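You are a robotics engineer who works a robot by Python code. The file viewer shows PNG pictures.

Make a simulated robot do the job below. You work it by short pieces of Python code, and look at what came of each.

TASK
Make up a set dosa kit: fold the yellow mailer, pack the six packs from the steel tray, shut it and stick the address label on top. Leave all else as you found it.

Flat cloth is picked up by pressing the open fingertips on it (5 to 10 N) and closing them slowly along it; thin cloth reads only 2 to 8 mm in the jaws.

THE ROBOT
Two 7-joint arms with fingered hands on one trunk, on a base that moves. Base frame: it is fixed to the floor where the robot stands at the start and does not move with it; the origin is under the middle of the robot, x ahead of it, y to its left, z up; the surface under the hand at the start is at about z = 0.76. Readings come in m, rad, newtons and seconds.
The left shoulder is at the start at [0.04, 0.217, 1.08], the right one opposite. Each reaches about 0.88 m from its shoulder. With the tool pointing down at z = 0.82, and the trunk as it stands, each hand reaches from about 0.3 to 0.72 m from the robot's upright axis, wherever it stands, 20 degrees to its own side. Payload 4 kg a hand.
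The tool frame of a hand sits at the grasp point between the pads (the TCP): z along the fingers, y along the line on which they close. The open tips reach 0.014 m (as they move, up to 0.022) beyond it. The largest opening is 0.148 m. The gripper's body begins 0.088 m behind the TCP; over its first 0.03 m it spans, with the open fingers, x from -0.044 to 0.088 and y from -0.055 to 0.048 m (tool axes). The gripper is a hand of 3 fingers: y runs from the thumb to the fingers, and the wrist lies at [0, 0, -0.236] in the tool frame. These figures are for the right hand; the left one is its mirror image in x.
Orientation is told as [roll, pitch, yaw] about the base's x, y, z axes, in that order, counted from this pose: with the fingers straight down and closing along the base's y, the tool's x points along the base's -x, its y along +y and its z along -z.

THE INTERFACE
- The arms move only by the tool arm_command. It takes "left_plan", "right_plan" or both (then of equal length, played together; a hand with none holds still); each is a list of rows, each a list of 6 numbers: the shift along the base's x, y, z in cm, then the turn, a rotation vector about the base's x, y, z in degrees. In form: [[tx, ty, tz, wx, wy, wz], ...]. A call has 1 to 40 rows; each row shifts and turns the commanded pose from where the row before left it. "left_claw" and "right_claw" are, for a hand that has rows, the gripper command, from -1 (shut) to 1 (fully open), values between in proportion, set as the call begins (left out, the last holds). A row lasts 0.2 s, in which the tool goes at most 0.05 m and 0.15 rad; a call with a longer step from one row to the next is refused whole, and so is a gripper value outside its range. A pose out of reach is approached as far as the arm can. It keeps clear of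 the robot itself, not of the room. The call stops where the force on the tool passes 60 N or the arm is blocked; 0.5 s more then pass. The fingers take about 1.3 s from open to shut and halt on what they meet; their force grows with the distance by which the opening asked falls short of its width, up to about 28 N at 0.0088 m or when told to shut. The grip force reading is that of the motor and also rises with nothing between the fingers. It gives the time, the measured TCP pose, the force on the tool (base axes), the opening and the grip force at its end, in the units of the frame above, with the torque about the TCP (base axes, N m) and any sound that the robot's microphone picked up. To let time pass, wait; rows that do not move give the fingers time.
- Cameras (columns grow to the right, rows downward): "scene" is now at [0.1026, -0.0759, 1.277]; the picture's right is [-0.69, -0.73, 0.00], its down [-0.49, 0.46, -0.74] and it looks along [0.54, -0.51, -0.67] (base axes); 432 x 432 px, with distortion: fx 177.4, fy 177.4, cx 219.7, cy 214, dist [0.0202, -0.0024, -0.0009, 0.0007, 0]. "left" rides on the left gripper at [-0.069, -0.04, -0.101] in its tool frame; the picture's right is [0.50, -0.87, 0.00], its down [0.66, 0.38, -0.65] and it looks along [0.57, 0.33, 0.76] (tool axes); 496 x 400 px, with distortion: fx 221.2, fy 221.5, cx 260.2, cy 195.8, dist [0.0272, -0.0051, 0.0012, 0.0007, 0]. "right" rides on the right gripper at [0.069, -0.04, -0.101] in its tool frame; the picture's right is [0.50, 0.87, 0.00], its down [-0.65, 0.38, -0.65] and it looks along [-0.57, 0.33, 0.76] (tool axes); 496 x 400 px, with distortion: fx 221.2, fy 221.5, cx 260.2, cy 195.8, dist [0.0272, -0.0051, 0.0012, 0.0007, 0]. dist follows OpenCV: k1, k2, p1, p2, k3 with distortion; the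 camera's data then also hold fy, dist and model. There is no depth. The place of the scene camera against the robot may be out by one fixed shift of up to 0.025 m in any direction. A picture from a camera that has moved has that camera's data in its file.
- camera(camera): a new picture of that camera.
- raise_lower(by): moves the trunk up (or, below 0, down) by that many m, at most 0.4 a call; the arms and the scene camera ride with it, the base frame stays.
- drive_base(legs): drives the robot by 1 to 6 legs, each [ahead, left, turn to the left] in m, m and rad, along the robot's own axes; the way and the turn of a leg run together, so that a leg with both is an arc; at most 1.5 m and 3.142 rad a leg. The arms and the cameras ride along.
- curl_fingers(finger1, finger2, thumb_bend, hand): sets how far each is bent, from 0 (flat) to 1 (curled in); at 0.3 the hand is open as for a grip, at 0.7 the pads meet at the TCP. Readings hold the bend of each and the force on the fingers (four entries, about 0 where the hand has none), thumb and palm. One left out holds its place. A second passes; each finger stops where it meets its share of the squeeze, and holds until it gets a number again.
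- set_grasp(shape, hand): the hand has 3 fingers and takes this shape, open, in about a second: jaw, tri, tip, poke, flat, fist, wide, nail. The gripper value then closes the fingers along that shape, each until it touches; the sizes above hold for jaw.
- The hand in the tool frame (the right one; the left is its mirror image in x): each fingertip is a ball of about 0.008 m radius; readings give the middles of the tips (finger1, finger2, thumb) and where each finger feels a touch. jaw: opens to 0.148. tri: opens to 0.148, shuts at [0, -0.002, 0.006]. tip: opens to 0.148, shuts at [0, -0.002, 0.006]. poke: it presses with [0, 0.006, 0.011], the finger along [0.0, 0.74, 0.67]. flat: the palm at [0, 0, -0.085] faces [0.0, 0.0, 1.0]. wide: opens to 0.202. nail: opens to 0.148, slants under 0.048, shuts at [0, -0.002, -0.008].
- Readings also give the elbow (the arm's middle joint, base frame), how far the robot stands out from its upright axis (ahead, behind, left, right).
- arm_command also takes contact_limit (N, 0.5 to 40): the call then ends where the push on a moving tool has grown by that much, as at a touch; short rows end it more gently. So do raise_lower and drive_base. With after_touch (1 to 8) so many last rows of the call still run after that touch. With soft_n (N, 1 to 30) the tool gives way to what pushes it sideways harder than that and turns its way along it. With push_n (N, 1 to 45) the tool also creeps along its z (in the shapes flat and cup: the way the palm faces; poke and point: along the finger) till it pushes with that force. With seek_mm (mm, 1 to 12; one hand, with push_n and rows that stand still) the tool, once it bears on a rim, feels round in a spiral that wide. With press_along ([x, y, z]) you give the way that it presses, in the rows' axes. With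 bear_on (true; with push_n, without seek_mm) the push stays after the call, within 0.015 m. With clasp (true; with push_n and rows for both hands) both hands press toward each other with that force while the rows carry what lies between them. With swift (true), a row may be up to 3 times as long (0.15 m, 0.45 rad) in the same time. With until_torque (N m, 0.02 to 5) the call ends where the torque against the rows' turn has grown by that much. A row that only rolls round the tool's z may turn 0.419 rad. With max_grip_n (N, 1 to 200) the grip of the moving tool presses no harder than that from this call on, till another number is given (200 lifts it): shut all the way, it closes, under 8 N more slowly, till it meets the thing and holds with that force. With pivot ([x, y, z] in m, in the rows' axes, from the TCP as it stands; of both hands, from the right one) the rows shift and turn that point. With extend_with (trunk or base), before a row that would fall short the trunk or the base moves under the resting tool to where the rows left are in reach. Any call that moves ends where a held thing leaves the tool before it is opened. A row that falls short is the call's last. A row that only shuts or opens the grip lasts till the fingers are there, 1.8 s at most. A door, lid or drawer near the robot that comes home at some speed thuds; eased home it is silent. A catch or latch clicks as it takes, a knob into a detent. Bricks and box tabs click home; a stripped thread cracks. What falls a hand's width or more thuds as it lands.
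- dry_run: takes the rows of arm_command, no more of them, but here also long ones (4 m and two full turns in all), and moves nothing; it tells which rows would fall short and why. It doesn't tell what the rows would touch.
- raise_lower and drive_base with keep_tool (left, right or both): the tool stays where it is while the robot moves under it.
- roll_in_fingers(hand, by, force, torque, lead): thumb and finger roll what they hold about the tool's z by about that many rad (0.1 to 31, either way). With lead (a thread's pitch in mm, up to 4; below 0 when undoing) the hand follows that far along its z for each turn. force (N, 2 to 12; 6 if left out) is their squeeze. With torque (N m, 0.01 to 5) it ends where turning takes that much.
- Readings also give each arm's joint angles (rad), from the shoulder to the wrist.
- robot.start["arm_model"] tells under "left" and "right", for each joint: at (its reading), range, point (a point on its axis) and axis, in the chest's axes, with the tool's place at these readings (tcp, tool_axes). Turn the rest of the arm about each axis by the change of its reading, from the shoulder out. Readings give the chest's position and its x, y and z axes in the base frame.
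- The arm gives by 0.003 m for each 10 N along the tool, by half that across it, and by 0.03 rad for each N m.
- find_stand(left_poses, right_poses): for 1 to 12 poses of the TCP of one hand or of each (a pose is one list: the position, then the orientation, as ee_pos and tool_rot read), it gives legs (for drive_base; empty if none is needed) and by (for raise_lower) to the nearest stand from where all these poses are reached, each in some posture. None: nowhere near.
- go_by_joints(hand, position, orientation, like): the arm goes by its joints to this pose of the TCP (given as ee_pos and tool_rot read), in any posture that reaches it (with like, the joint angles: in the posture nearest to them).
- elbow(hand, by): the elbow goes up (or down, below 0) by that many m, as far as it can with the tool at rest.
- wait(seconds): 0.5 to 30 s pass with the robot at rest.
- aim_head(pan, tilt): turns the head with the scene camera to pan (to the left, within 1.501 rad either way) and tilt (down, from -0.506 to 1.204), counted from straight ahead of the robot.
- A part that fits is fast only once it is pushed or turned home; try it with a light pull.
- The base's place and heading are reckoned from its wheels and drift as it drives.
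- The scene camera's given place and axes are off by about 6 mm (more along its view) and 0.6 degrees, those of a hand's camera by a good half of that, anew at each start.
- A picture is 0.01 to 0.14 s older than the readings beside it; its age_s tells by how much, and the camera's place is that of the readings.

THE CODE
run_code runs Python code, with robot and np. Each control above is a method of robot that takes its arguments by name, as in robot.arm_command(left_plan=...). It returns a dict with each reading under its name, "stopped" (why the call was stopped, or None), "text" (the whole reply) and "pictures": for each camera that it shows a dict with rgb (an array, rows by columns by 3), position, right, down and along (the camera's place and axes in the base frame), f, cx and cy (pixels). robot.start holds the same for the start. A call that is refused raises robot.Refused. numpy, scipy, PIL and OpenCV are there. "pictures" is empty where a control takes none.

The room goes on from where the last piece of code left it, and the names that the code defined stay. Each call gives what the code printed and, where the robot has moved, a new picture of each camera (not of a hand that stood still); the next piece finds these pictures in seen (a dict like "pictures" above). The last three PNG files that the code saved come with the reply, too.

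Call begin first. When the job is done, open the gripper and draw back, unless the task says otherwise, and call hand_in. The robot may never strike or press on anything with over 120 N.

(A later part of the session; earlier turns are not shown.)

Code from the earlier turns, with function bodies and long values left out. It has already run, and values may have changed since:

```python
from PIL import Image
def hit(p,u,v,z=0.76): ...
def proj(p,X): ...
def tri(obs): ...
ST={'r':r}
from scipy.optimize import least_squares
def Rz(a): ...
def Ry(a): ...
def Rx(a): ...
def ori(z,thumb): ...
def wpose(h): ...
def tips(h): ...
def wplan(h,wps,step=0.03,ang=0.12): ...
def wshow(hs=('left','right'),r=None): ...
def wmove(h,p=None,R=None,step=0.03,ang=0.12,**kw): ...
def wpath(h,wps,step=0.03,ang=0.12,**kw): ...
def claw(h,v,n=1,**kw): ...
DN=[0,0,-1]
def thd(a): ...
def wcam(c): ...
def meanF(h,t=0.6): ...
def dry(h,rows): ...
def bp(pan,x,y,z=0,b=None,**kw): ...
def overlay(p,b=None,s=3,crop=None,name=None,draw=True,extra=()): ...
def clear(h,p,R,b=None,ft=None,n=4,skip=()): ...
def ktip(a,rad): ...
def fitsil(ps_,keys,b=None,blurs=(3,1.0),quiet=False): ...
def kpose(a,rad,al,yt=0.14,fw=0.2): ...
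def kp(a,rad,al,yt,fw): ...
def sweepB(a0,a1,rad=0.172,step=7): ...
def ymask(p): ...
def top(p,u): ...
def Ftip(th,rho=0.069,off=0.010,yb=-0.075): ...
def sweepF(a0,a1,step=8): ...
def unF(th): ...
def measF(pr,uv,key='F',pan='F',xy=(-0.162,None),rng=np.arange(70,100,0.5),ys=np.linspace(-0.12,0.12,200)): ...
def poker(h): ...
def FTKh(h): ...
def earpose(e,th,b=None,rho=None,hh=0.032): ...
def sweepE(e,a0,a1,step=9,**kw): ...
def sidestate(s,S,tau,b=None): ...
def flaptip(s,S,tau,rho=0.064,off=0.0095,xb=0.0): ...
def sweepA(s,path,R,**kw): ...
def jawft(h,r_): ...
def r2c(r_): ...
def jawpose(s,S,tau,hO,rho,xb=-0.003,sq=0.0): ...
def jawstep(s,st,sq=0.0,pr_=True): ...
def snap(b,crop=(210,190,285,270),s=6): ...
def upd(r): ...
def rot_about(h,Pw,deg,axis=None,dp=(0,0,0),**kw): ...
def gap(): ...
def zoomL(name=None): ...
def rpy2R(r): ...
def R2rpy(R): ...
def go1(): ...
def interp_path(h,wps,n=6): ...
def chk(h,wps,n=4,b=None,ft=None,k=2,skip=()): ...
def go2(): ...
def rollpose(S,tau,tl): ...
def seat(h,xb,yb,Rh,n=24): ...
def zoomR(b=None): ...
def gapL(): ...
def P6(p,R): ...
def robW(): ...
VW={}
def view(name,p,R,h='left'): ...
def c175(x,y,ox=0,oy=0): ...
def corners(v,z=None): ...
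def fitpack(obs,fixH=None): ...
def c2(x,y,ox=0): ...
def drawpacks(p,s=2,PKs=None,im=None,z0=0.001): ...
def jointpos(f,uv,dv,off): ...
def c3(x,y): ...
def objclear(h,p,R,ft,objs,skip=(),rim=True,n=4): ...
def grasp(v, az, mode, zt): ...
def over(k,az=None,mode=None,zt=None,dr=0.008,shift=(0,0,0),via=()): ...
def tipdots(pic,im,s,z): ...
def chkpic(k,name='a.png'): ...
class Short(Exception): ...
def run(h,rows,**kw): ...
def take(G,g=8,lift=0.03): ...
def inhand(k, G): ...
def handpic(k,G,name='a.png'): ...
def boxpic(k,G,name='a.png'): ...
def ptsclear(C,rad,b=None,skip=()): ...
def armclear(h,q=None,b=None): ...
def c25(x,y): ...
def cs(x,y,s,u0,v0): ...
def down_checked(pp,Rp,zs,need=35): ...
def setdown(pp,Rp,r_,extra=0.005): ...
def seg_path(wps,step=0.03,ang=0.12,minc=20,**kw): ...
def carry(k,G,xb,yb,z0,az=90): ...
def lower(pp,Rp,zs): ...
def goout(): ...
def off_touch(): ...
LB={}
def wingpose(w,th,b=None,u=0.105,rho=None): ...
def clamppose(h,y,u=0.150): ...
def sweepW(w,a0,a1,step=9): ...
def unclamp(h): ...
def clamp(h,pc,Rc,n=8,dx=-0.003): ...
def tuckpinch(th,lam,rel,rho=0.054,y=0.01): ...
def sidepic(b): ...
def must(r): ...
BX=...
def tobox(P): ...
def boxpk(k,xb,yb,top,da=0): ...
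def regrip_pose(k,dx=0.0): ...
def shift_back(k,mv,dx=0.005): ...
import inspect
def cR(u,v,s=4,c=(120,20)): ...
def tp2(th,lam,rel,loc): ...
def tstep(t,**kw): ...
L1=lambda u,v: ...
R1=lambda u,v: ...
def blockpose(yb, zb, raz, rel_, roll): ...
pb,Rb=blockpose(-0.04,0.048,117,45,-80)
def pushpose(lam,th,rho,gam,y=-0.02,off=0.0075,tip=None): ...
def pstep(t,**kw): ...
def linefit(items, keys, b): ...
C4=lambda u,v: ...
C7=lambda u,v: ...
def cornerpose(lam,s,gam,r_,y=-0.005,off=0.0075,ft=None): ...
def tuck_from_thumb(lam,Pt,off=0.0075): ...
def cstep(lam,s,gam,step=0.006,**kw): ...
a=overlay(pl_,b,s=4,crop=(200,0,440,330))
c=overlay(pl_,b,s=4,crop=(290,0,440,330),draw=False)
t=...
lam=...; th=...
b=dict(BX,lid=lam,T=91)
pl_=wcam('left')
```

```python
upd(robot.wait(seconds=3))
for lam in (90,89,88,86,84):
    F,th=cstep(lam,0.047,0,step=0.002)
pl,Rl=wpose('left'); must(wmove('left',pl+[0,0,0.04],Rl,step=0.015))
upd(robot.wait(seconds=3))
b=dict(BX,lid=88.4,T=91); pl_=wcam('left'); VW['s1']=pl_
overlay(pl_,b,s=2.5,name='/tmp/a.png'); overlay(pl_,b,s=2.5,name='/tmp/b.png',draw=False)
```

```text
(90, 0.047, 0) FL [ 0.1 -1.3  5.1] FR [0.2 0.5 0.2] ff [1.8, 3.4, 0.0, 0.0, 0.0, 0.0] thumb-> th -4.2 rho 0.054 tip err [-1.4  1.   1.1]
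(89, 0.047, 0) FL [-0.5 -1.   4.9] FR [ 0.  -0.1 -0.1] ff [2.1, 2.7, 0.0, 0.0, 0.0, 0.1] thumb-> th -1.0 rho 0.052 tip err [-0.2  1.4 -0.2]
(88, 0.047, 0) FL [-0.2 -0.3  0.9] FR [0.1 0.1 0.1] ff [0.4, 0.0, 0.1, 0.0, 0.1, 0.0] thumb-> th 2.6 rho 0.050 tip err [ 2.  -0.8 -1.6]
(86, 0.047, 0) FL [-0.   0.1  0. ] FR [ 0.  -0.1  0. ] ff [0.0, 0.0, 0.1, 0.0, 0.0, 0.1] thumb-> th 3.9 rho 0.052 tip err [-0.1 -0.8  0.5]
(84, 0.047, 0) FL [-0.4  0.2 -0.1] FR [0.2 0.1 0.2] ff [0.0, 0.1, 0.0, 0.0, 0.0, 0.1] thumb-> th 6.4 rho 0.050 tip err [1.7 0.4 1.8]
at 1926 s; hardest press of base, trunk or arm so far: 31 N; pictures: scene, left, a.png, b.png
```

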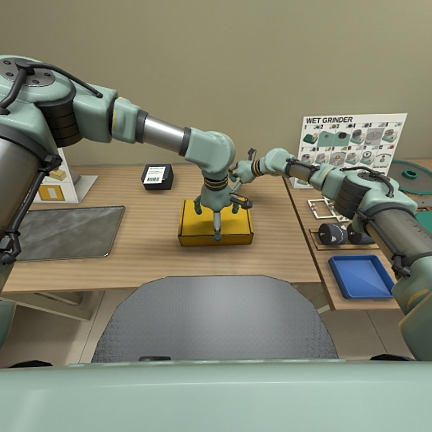

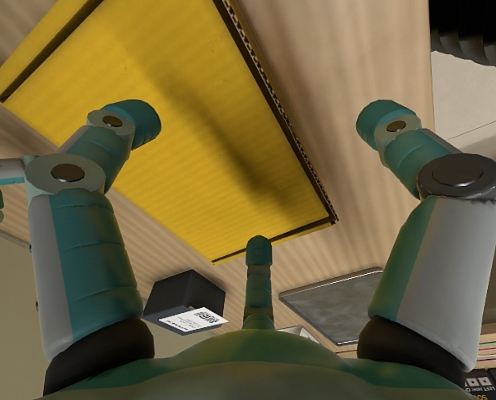

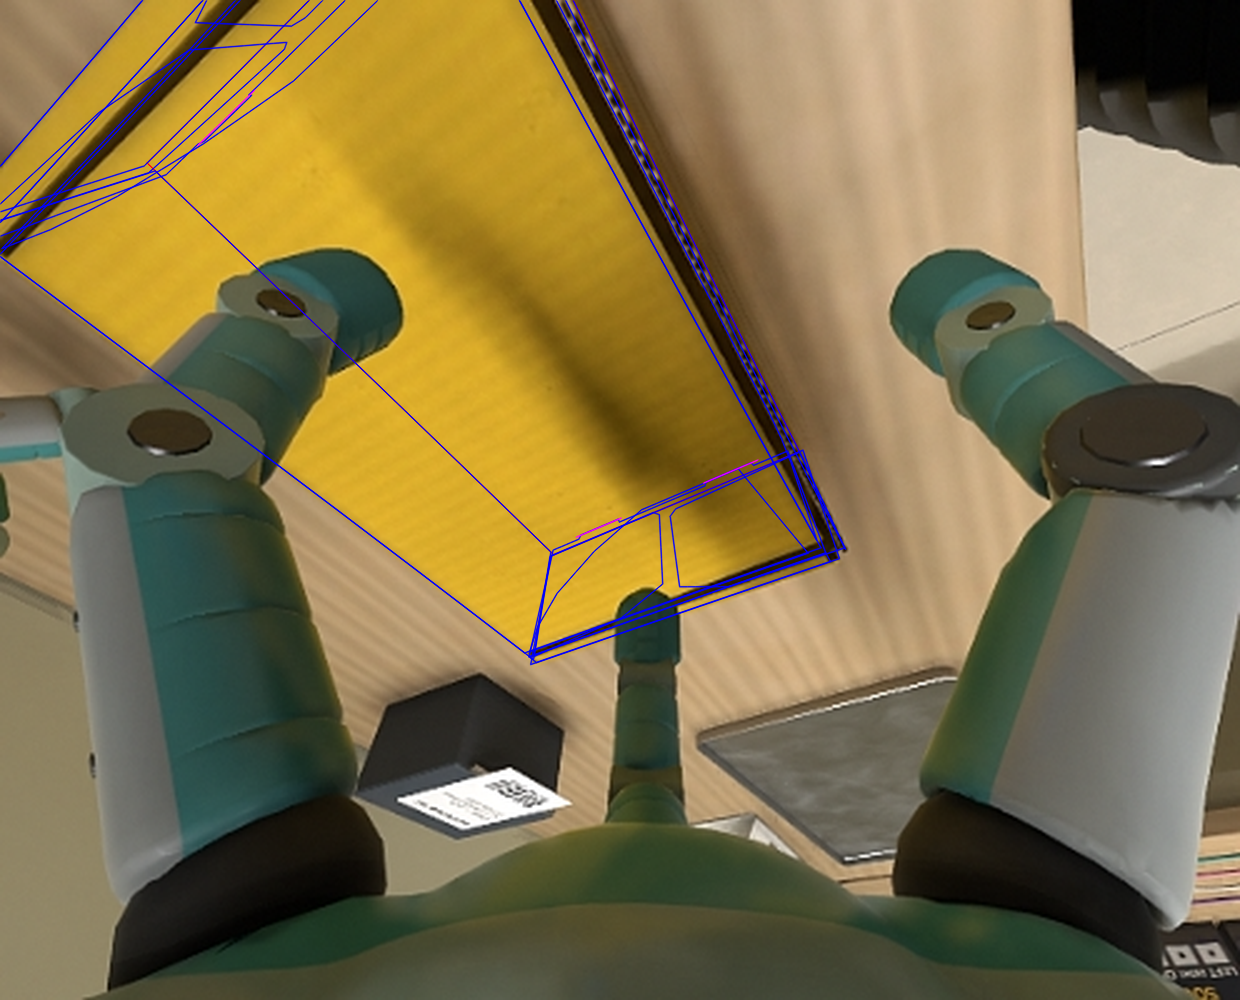

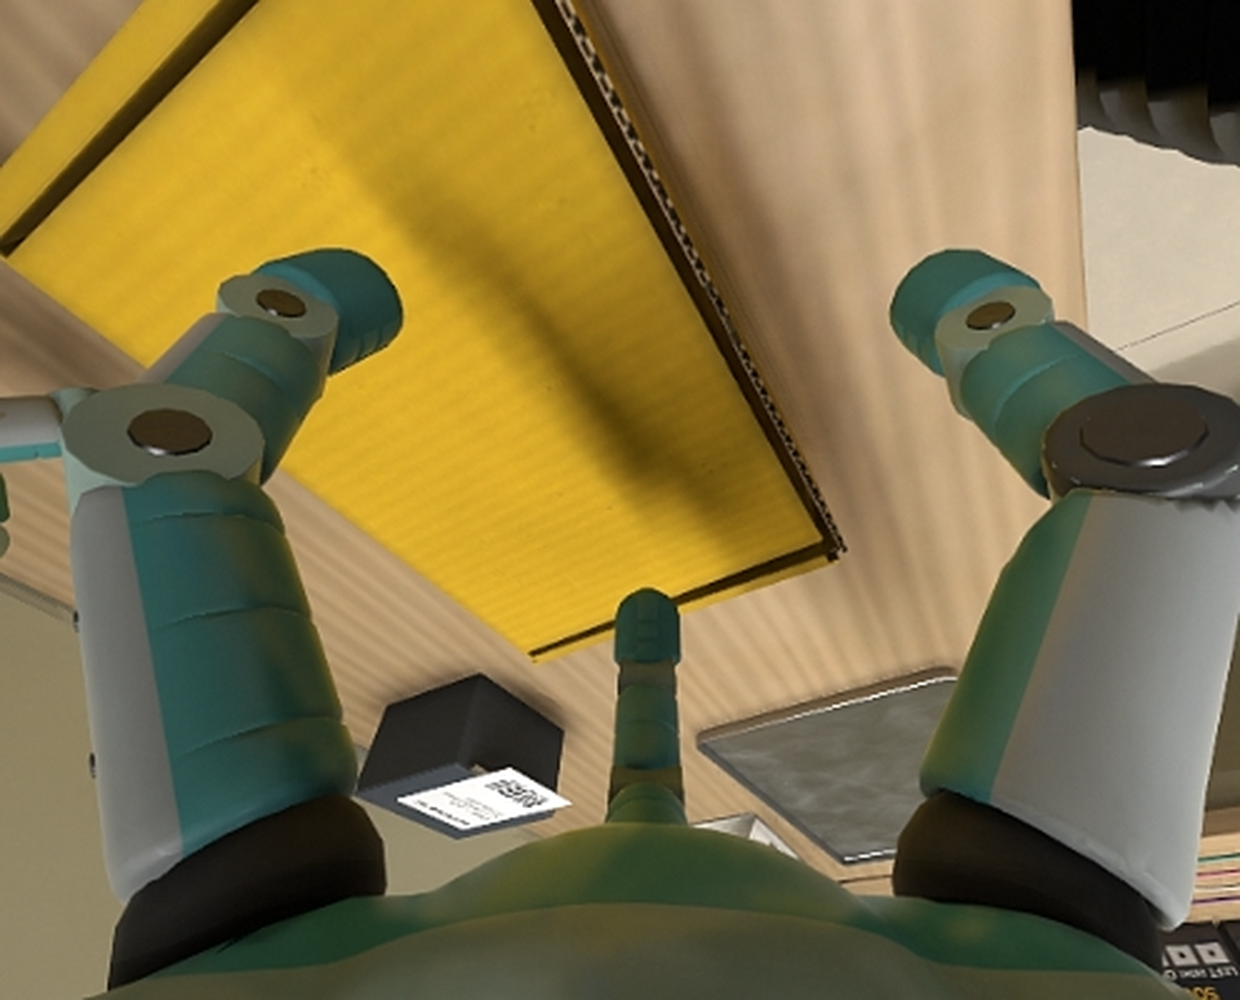

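```python
BX.update(lid=90,T=90)
pl,Rl=wpose('left'); must(wmove('left',pl+[0.02,0.03,0.10],Rl,step=0.03))
must(wpath('right',[(pb+[0.015,0,0.003],Rb),(pb+[0.022,-0.05,0.06],Rb),(pb+[0.0,-0.11,0.11],Rb),(np.array([0.25,-0.24,0.25]),Rb)],step=0.025))
wshow(); print(LB)
VW['r1']=wcam('right'); overlay(VW['r1'],s=2,name='/tmp/a.png'); overlay(wcam('scene'),s=5,crop=(120,140,290,270),name='/tmp/b.png',draw=False)
for k in ('d1','d2'): print(k,VW[k]['position'],VW[k]['along'])
```

```text
left W [ 62.1  24.7 242.8] z [ 0.  0. -1.] th [-1.   -0.01 -0.  ] F [ 0.3 -0.1 -0.1] w 0.1172 ff [0.0, 0.0, 0.0, 0.0, 0.1] q [1.98, 0.26, -1.94, 1.73, 2.37, -1.51, 1.8]
right W [ 250.5 -240.3  251.2] z [ 0.41  0.68 -0.6 ] th [0.31 0.52 0.8 ] F [0.4 0.4 0.4] w 0.0049 ff [0.0, 0.0, 0.0, 0.0, 0.0] q [1.5, 0.9, -1.52, 1.32, 2.44, -0.98, 2.54]
   right joints allow a turn about the tool's z of : [0.698, -5.934]
   hardest press of base, trunk or arm so far : 31 N
{'FR': array([0.2928531 , 0.24667824, 0.0752294 ]), 'FL': array([0.29180224, 0.32273714, 0.07547769]), 'BL': array([0.40526277, 0.32419189, 0.07577378]), 'BR': array([0.4076342 , 0.24724772, 0.07477541]), 'dFR': array([0.32685969, 0.22623687, 0.07162034]), 'dFL': array([0.3231597 , 0.34369034, 0.07503623]), 'dBL': array([0.42842078, 0.34663983, 0.07481707]), 'dBR': array([0.43928497, 0.22417139, 0.06924727]), 'barR': array([0.31798477, 0.23546195, 0.0722484 ]), 'barL': array([0.31643956, 0.33498697, 0.07294143])}
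d1 [0.14933866 0.30144901 0.261843  ] [ 0.65687549 -0.00336225 -0.75399703]
d2 [0.20810749 0.40843789 0.22303722] [ 0.49829618 -0.6318724  -0.5935684 ]
at 1931 s; hardest press of base, trunk or arm so far: 31 N; pictures: scene, right, left, a.png, b.png
```

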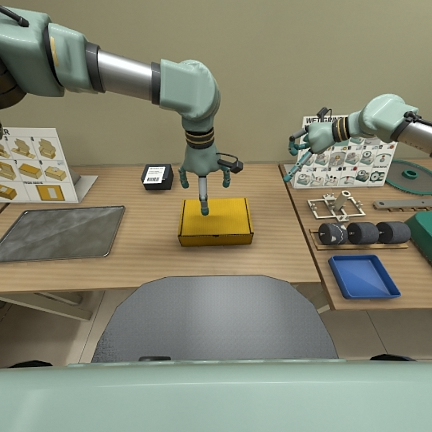

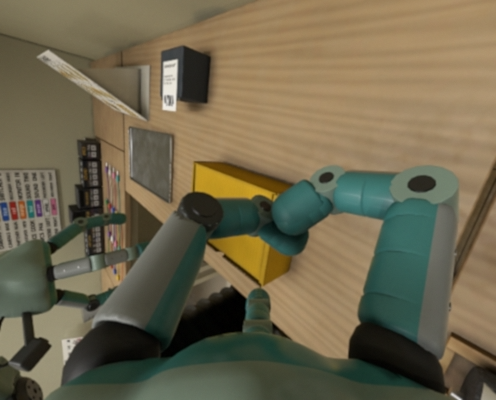

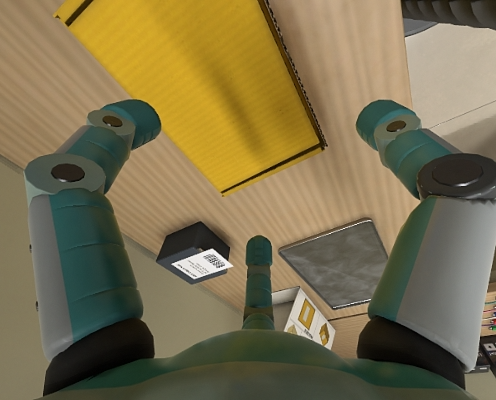

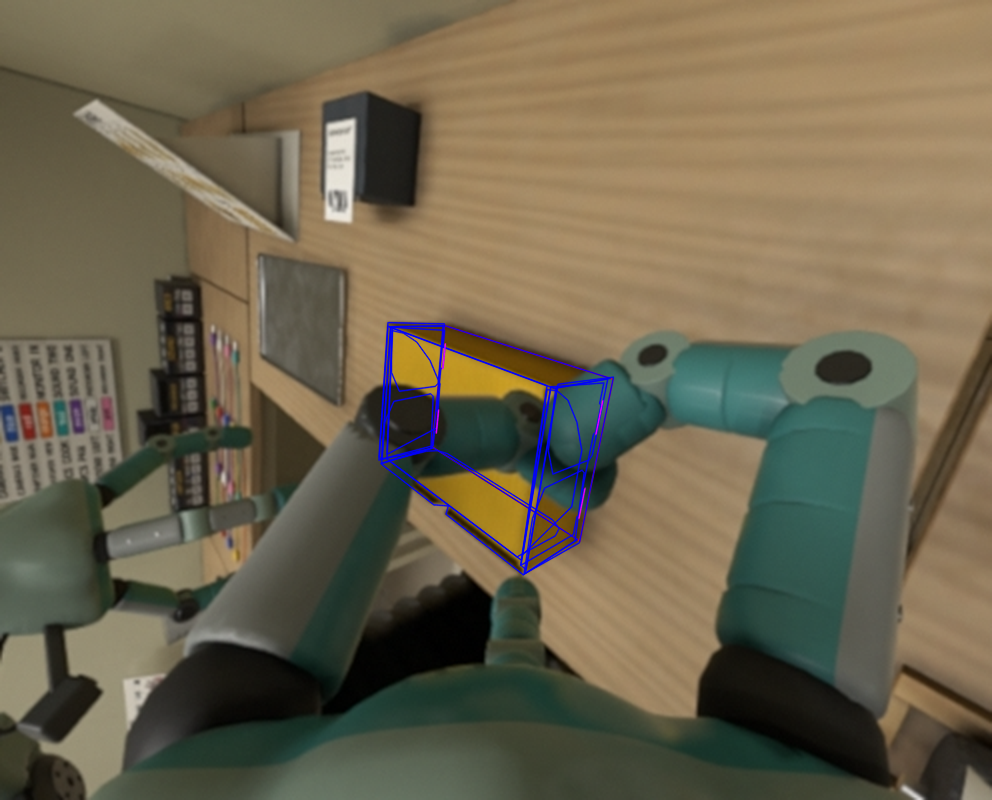

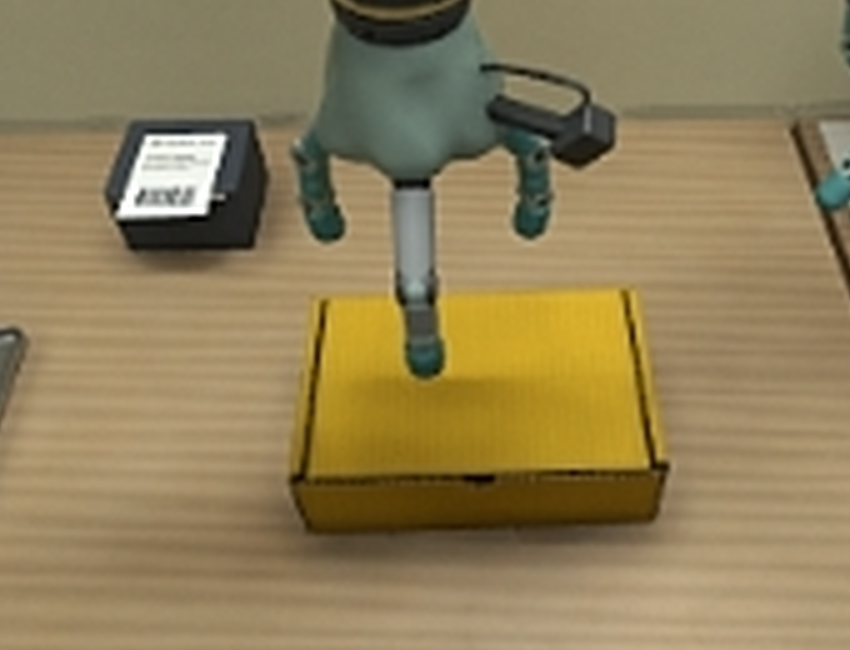

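```python
def labR(pitch,yaw=0): return Rz(yaw)@ori([np.cos(np.radians(pitch)),0,-np.sin(np.radians(pitch))],[0,0,1.])
wps=[(np.array([0.10,0.15,0.25]),ori(DN,thd(100))),(np.array([0.14,0.26,0.24]),ori([0.2,0,-1],thd(10))),(np.array([0.20,0.28,0.18]),labR(45))]
rows=wplan('left',wps,step=0.04,ang=0.145)
if dry('left',rows): must(run('left',rows,left_claw=r2c(0.06)))
VW['L1']=wcam('left'); wshow(('left',)); print(armclear('left'))
overlay(VW['L1'],s=2.5,name='/tmp/a.png',draw=False,extra=[v-[0.002,0.007,0] for v in LB.values()])
```

```text
26 every row is in reach
left W [198.7 278.8 180.3] z [ 0.7  -0.   -0.71] th [ 0.71 -0.    0.7 ] F [ 0.1  0.9 -0.4] w 0.1035 ff [0.1, 0.0, 0.0, 0.0, 0.0] q [0.88, 0.85, -0.84, 1.98, 1.12, -1.66, -1.78]
   left joints allow a turn about the tool's z of : [1.396, -5.585]
   hardest press of base, trunk or arm so far : 31 N
((261, 'sL'), array([-0.156,  0.475,  0.272]))
at 1937 s; hardest press of base, trunk or arm so far: 31 N; pictures: scene, left, a.png
```

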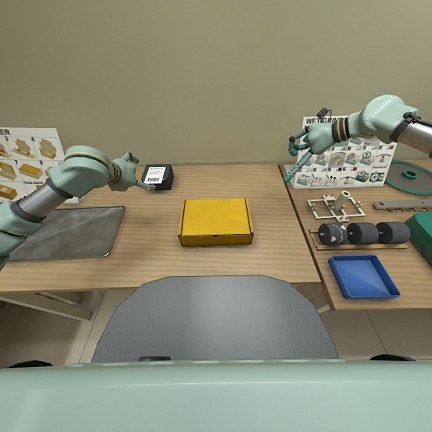

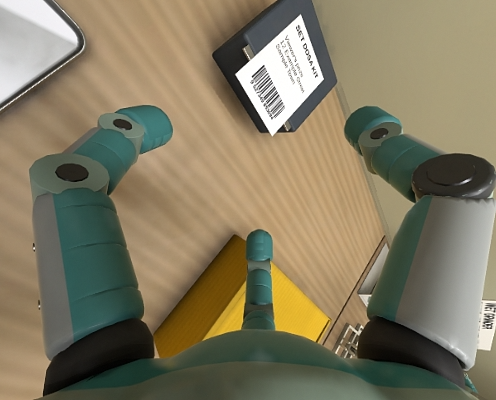

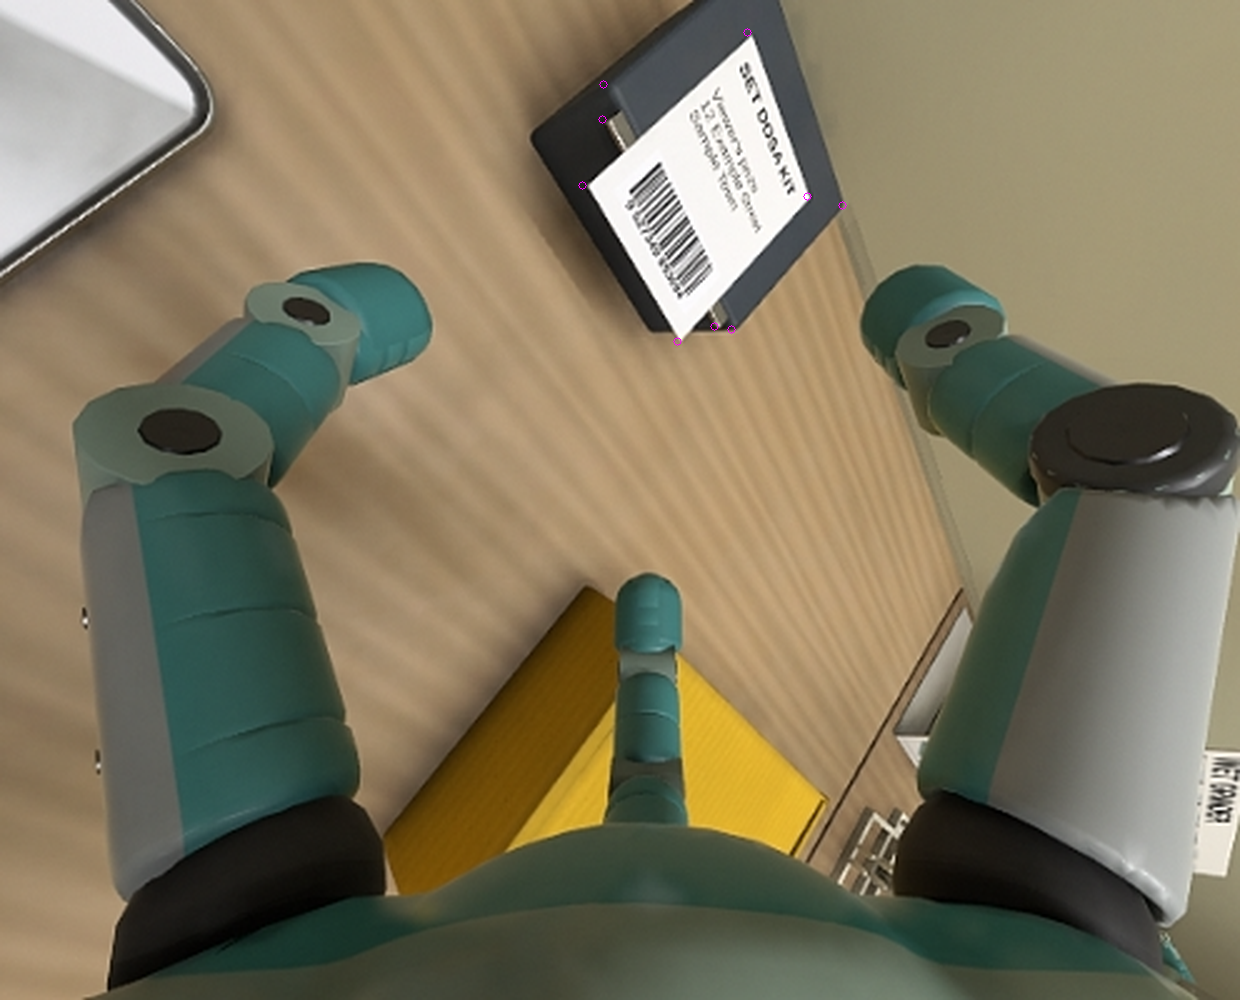

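```python
upd(robot.set_grasp(hand='right',shape='jaw')); claw('right',1,n=3)
print(view('R2',[0.27,0.06,0.17],ori([0.55,0.8,-0.25],[0,0,1.]),h='right'),armclear('right'),clear('right',*wpose('right')))
print(view('L2',[0.25,0.278,0.095],labR(10)),armclear('left'),clear('left',*wpose('left'))); wshow()
ex=[v-[0.002,0.007,0] for v in LB.values()]
VW['R2']=wcam('right')
overlay(VW['L2'],s=4,crop=(150,0,400,250),name='/tmp/a.png',draw=False,extra=ex); overlay(VW['R2'],s=2.5,name='/tmp/b.png',draw=False,extra=ex); overlay(VW['L1'],s=6,crop=(200,0,350,150),name='/tmp/c.png',draw=False)
```

```text
True ((102, 'sR'), array([-0.034, -0.33 ,  0.315])) f2T-B:44 f2T-lid:44 f2m-B:45 f2m-lid:45
True ((113, 'SL'), array([-0.225,  0.422,  0.149])) f1T-table:55 f2p-SL:77 f2p-sL:78 f2p-B:80
left W [248.3 277.8  94.2] z [ 0.98  0.   -0.17] th [0.17 0.   0.98] F [ 0.5 -0.6  0.1] w 0.1035 ff [0.0, 0.1, 0.0, 0.1, 0.0] q [0.41, 0.65, -0.69, 1.68, -0.29, -0.75, -1.66]
right W [268.7  61.7 171.8] z [ 0.55  0.8  -0.25] th [0.14 0.21 0.97] F [0.4 0.5 0.6] w 0.1476 ff [0.1, 0.0, 0.0, 0.0, 0.1] q [1.28, 0.39, -1.68, 1.33, 1.89, 0.03, 2.59]
   left joints allow a turn about the tool's z of : [2.793, -2.793]
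   hardest press of base, trunk or arm so far : 31 N
at 1944 s; hardest press of base, trunk or arm so far: 31 N; pictures: scene, right, left, a.png, b.png, c.png
```

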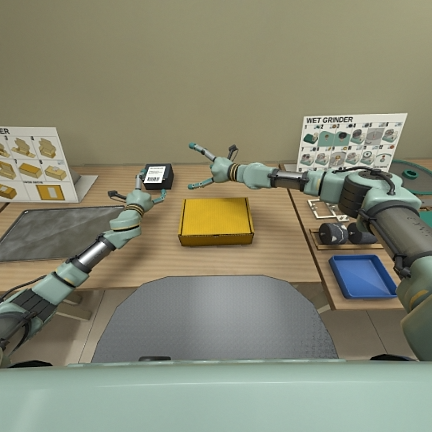

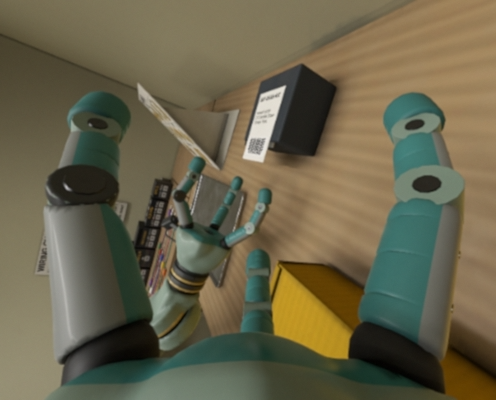

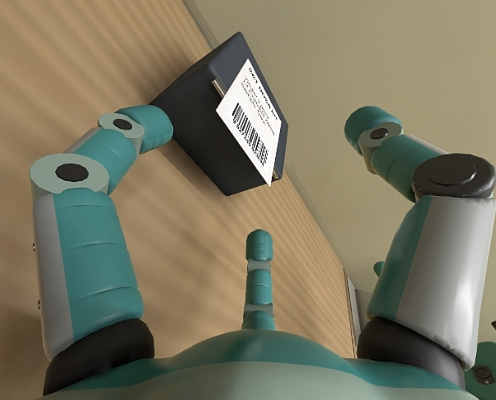

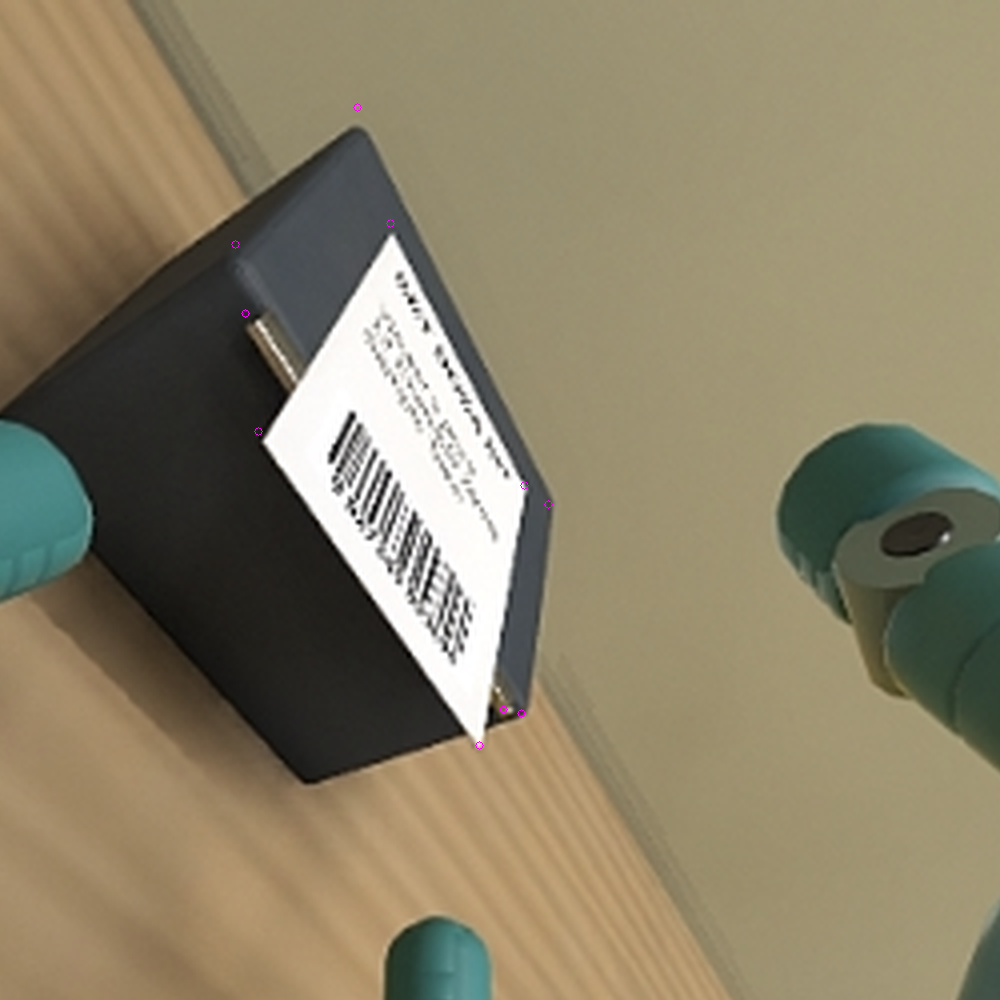

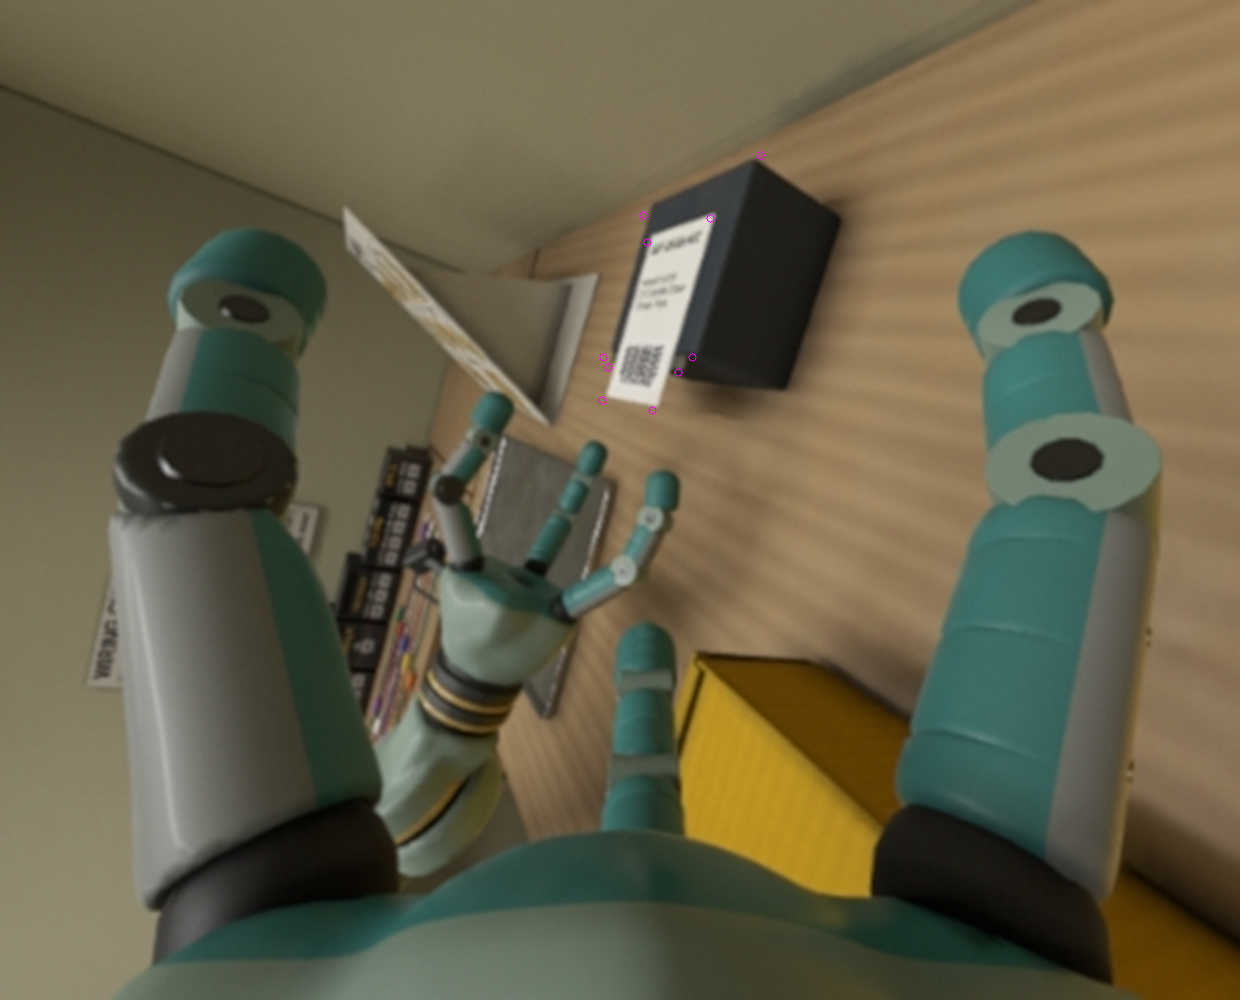

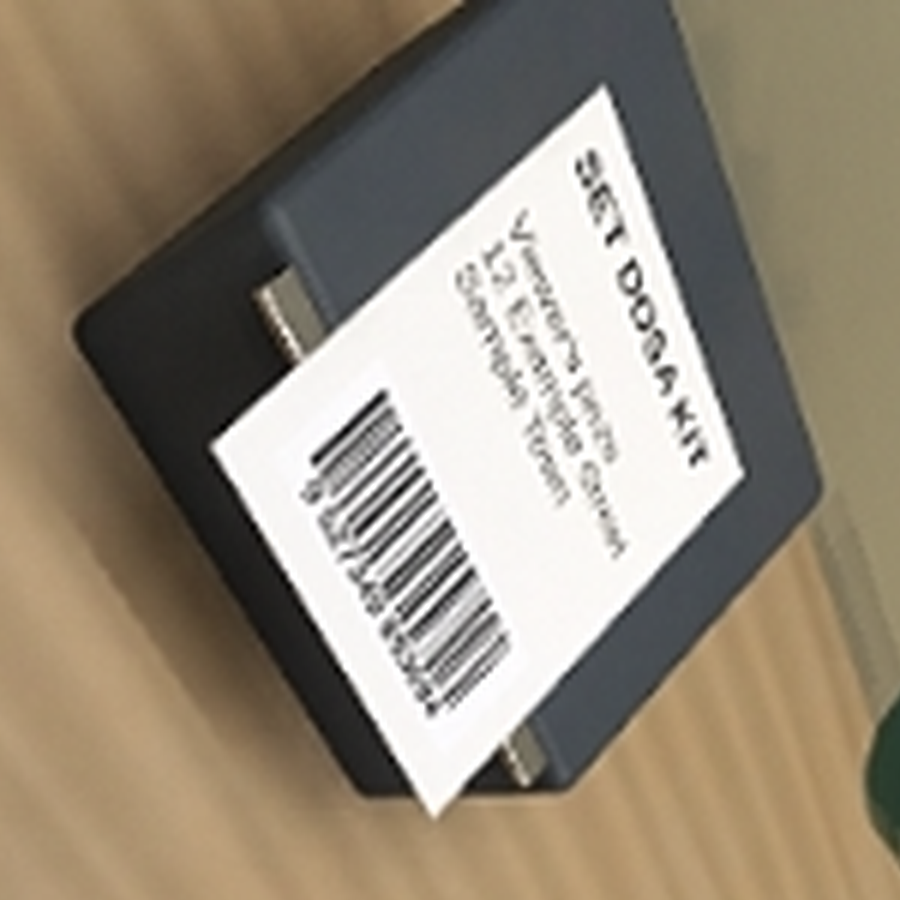

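```python
cA=lambda u,v:cR(u,v,4,(150,0)); cB=lambda u,v:cR(u,v,2.5,(0,0)); cC=lambda u,v:cR(u,v,6,(200,0))
SG={'FL':(-1,1),'FR':(-1,-1),'BL':(1,1),'BR':(1,-1)}
lobs=[(VW['L2'],'FL',cA(262,441)),(VW['L2'],'FR',cA(481,748)),(VW['L2'],'BL',cA(393,232)),(VW['L2'],'BR',cA(528,487)),
(VW['L1'],'FL',cC(211,447)),(VW['L1'],'FR',cC(437,821)),(VW['L1'],'BL',cC(605,84)),(VW['L1'],'BR',cC(746,473)),
(VW['R2'],'FL',cB(606,396)),(VW['R2'],'FR',cB(659,406)),(VW['R2'],'BR',cB(717,211)),(VW['R2'],'BL',cB(651,236))]
def labpts(v,size):
    R=Rz(v[3])@Ry(v[4])@Rx(v[5]); return {k:np.array(v[:3])+R@[s[0]*size[0]/2,s[1]*size[1]/2,0] for k,s in SG.items()}
def f(v):
    P=labpts([v[0],v[1],v[2],v[3],0,0],v[4:6]); return np.concatenate([proj(p,P[k])[0]-np.array(uv) for p,k,uv in lobs])
s=least_squares(f,[0.347,0.278,0.075,0,0.114,0.076],x_scale=[.001,.001,.001,.5,.001,.001]); print(s.x.round(4),s.fun.round(1)); LP=s.x.copy()
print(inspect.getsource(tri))
print('bar',hit(VW['L1'],cC(254,291),0.071) if True else 0)
```

```text
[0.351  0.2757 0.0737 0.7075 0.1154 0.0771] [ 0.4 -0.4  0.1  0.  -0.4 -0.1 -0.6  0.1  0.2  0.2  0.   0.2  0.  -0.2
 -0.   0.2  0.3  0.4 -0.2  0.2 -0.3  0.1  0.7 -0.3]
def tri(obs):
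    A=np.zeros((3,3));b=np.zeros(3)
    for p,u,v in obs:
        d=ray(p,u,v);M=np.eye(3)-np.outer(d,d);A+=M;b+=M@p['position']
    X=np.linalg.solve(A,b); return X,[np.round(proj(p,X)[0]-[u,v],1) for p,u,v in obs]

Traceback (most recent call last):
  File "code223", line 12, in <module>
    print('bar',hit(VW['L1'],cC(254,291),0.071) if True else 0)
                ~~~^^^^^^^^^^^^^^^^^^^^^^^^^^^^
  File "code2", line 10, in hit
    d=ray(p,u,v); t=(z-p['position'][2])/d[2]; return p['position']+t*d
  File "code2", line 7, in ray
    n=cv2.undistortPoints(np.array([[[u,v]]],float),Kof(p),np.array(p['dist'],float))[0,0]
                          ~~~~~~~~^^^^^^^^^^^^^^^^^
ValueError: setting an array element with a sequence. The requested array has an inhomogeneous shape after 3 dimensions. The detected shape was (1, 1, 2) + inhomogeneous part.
at 1944 s; hardest press of base, trunk or arm so far: 31 N; pictures: none, as the robot has not moved
```

```python
print('bar',hit(VW['L1'],*cC(254,291),0.0715),hit(VW['L2'],*cA(246,326),0.0715))
CL=np.array([0,-0.0035,0.005]); Rg=labR(6,LP[3]); Pg=np.array(LP[:3])+Rz(LP[3])@[-LP[4]/2+0.0105,0,0]; pg=Pg-Rg@CL; print(pg)
must(wmove('left',pg+[-0.04,0,0],Rg,step=0.01,left_claw=r2c(0.021))); upd(robot.wait(seconds=1)); print(ST['r']['left_fingertips'],armclear('left'),clear('left',*wpose('left')))
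FL0=meanF('left',1.0)
must(wmove('left',pg+[-0.015,0,0],Rg,step=0.008,contact_limit=2))
VW['L3']=wcam('left'); print(tips('left').round(4))
overlay(VW['L3'],s=3,crop=(100,0,420,280),name='/tmp/a.png',draw=False); overlay(wcam('right'),s=6,crop=(170,70,330,250),name='/tmp/b.png',draw=False)
```

```text
bar [0.31668101 0.32646812 0.0715    ] [0.31472957 0.32621773 0.0715    ]
[0.29852224 0.27503434 0.07071732]
[[-0.0186, 0.0101, 0.0063], [0.0177, 0.0099, 0.0057], [0.0002, -0.0216, 0.0058]] ((99, 'SL'), array([-0.229,  0.391,  0.127])) wrist-table:37 wrist-SL:86 wrist-sL:86 wrist-F:89
[[0.289  0.2935 0.0594]
 [0.2888 0.2572 0.0596]
 [0.292  0.2746 0.091 ]]
at 1949 s; hardest press of base, trunk or arm so far: 31 N; pictures: scene, left, a.png, b.png
```

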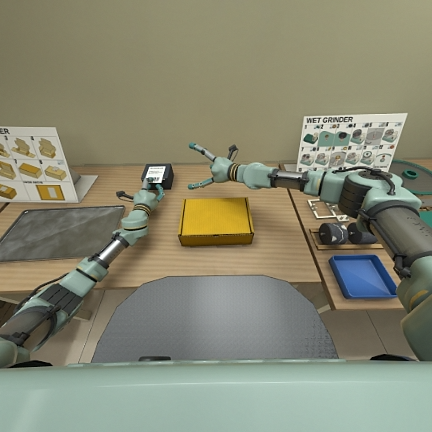

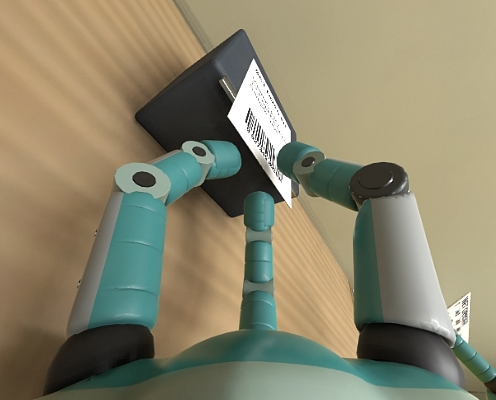

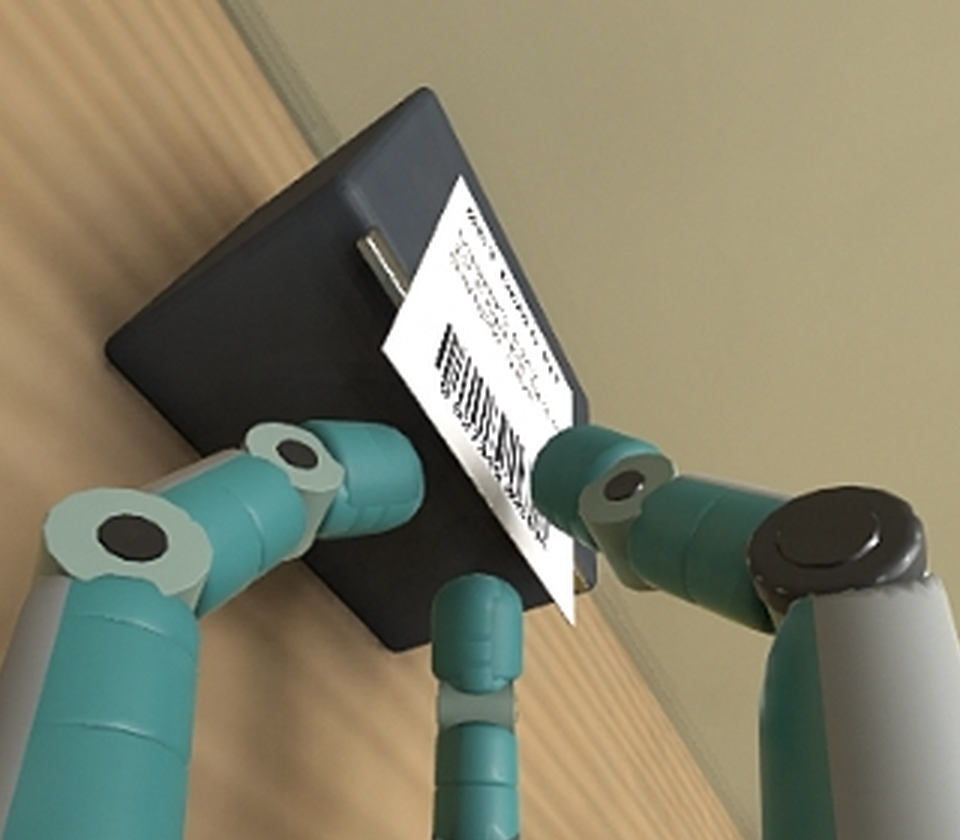

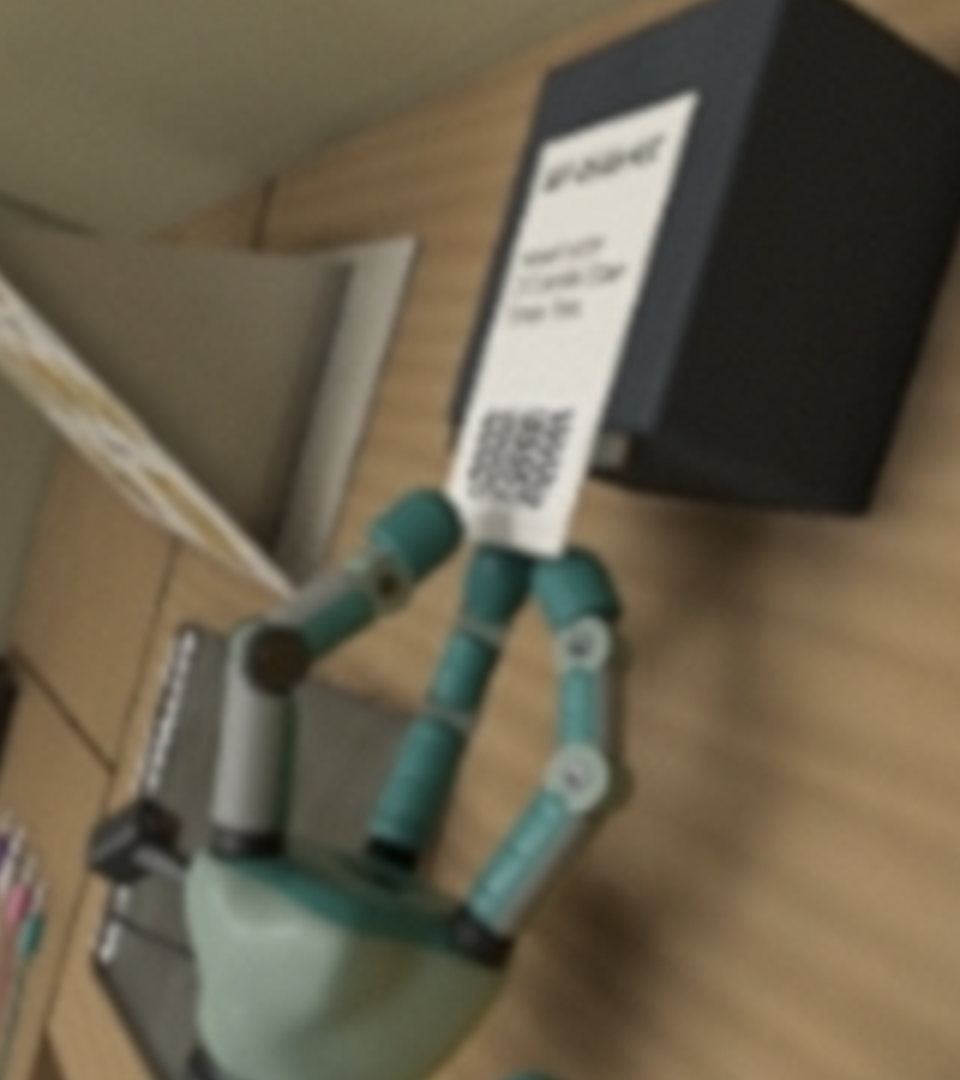

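```python
must(wmove('left',pg,Rg,step=0.005,contact_limit=2)); print(tips('left').round(4))
r=claw('left',-1,n=8,max_grip_n=7.5); upd(robot.wait(seconds=1))
print('F',(meanF('left',0.8)-FL0).round(2),'tq',ST['r']['left_torque'],ST['r']['left_finger forces'],ST['r']['left_fingertips'],ST['r'].get('left_touch')); wshow(('left',))
VW['L4']=wcam('left')
overlay(VW['L4'],s=3,crop=(100,0,420,280),name='/tmp/a.png',draw=False,extra=list(labpts([*LP[:4],0,0],LP[4:]).values())); overlay(wcam('right'),s=6,crop=(170,70,330,250),name='/tmp/b.png',draw=False)
```

```text
[[0.304  0.292  0.0613]
 [0.3039 0.2557 0.0617]
 [0.3072 0.2733 0.093 ]]
F [1.7  0.71 2.1 ] tq [0.02, -0.02, 0.02] [0.0, 0.0, 0.1, 0.0, 8.4, 0.1] [[-0.0062, 0.0042, 0.0059], [0.0058, 0.0041, 0.0063], [0.0012, -0.0085, 0.0061]] [None, None, [-0.0002, -0.0025, 0.0078]]
left W [297.9 274.1  73.8] z [ 0.99  0.01 -0.11] th [0.11 0.   0.99] F [2.3 0.8 1.1] w 0.0 ff [0.0, 0.0, 0.1, 0.0, 8.4] q [0.47, 0.5, -0.64, 1.38, -0.61, -0.53, -1.56]
   left_mean force : [1.98, 0.23, 1.91]
   left_touch : [None, None, [-0.0002, -0.0025, 0.0078]]
   right_mean force : [0.17, -0.2, 0.17]
   hardest press of base, trunk or arm so far : 31 N
at 1955 s; hardest press of base, trunk or arm so far: 31 N; pictures: scene, left, a.png, b.png
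```

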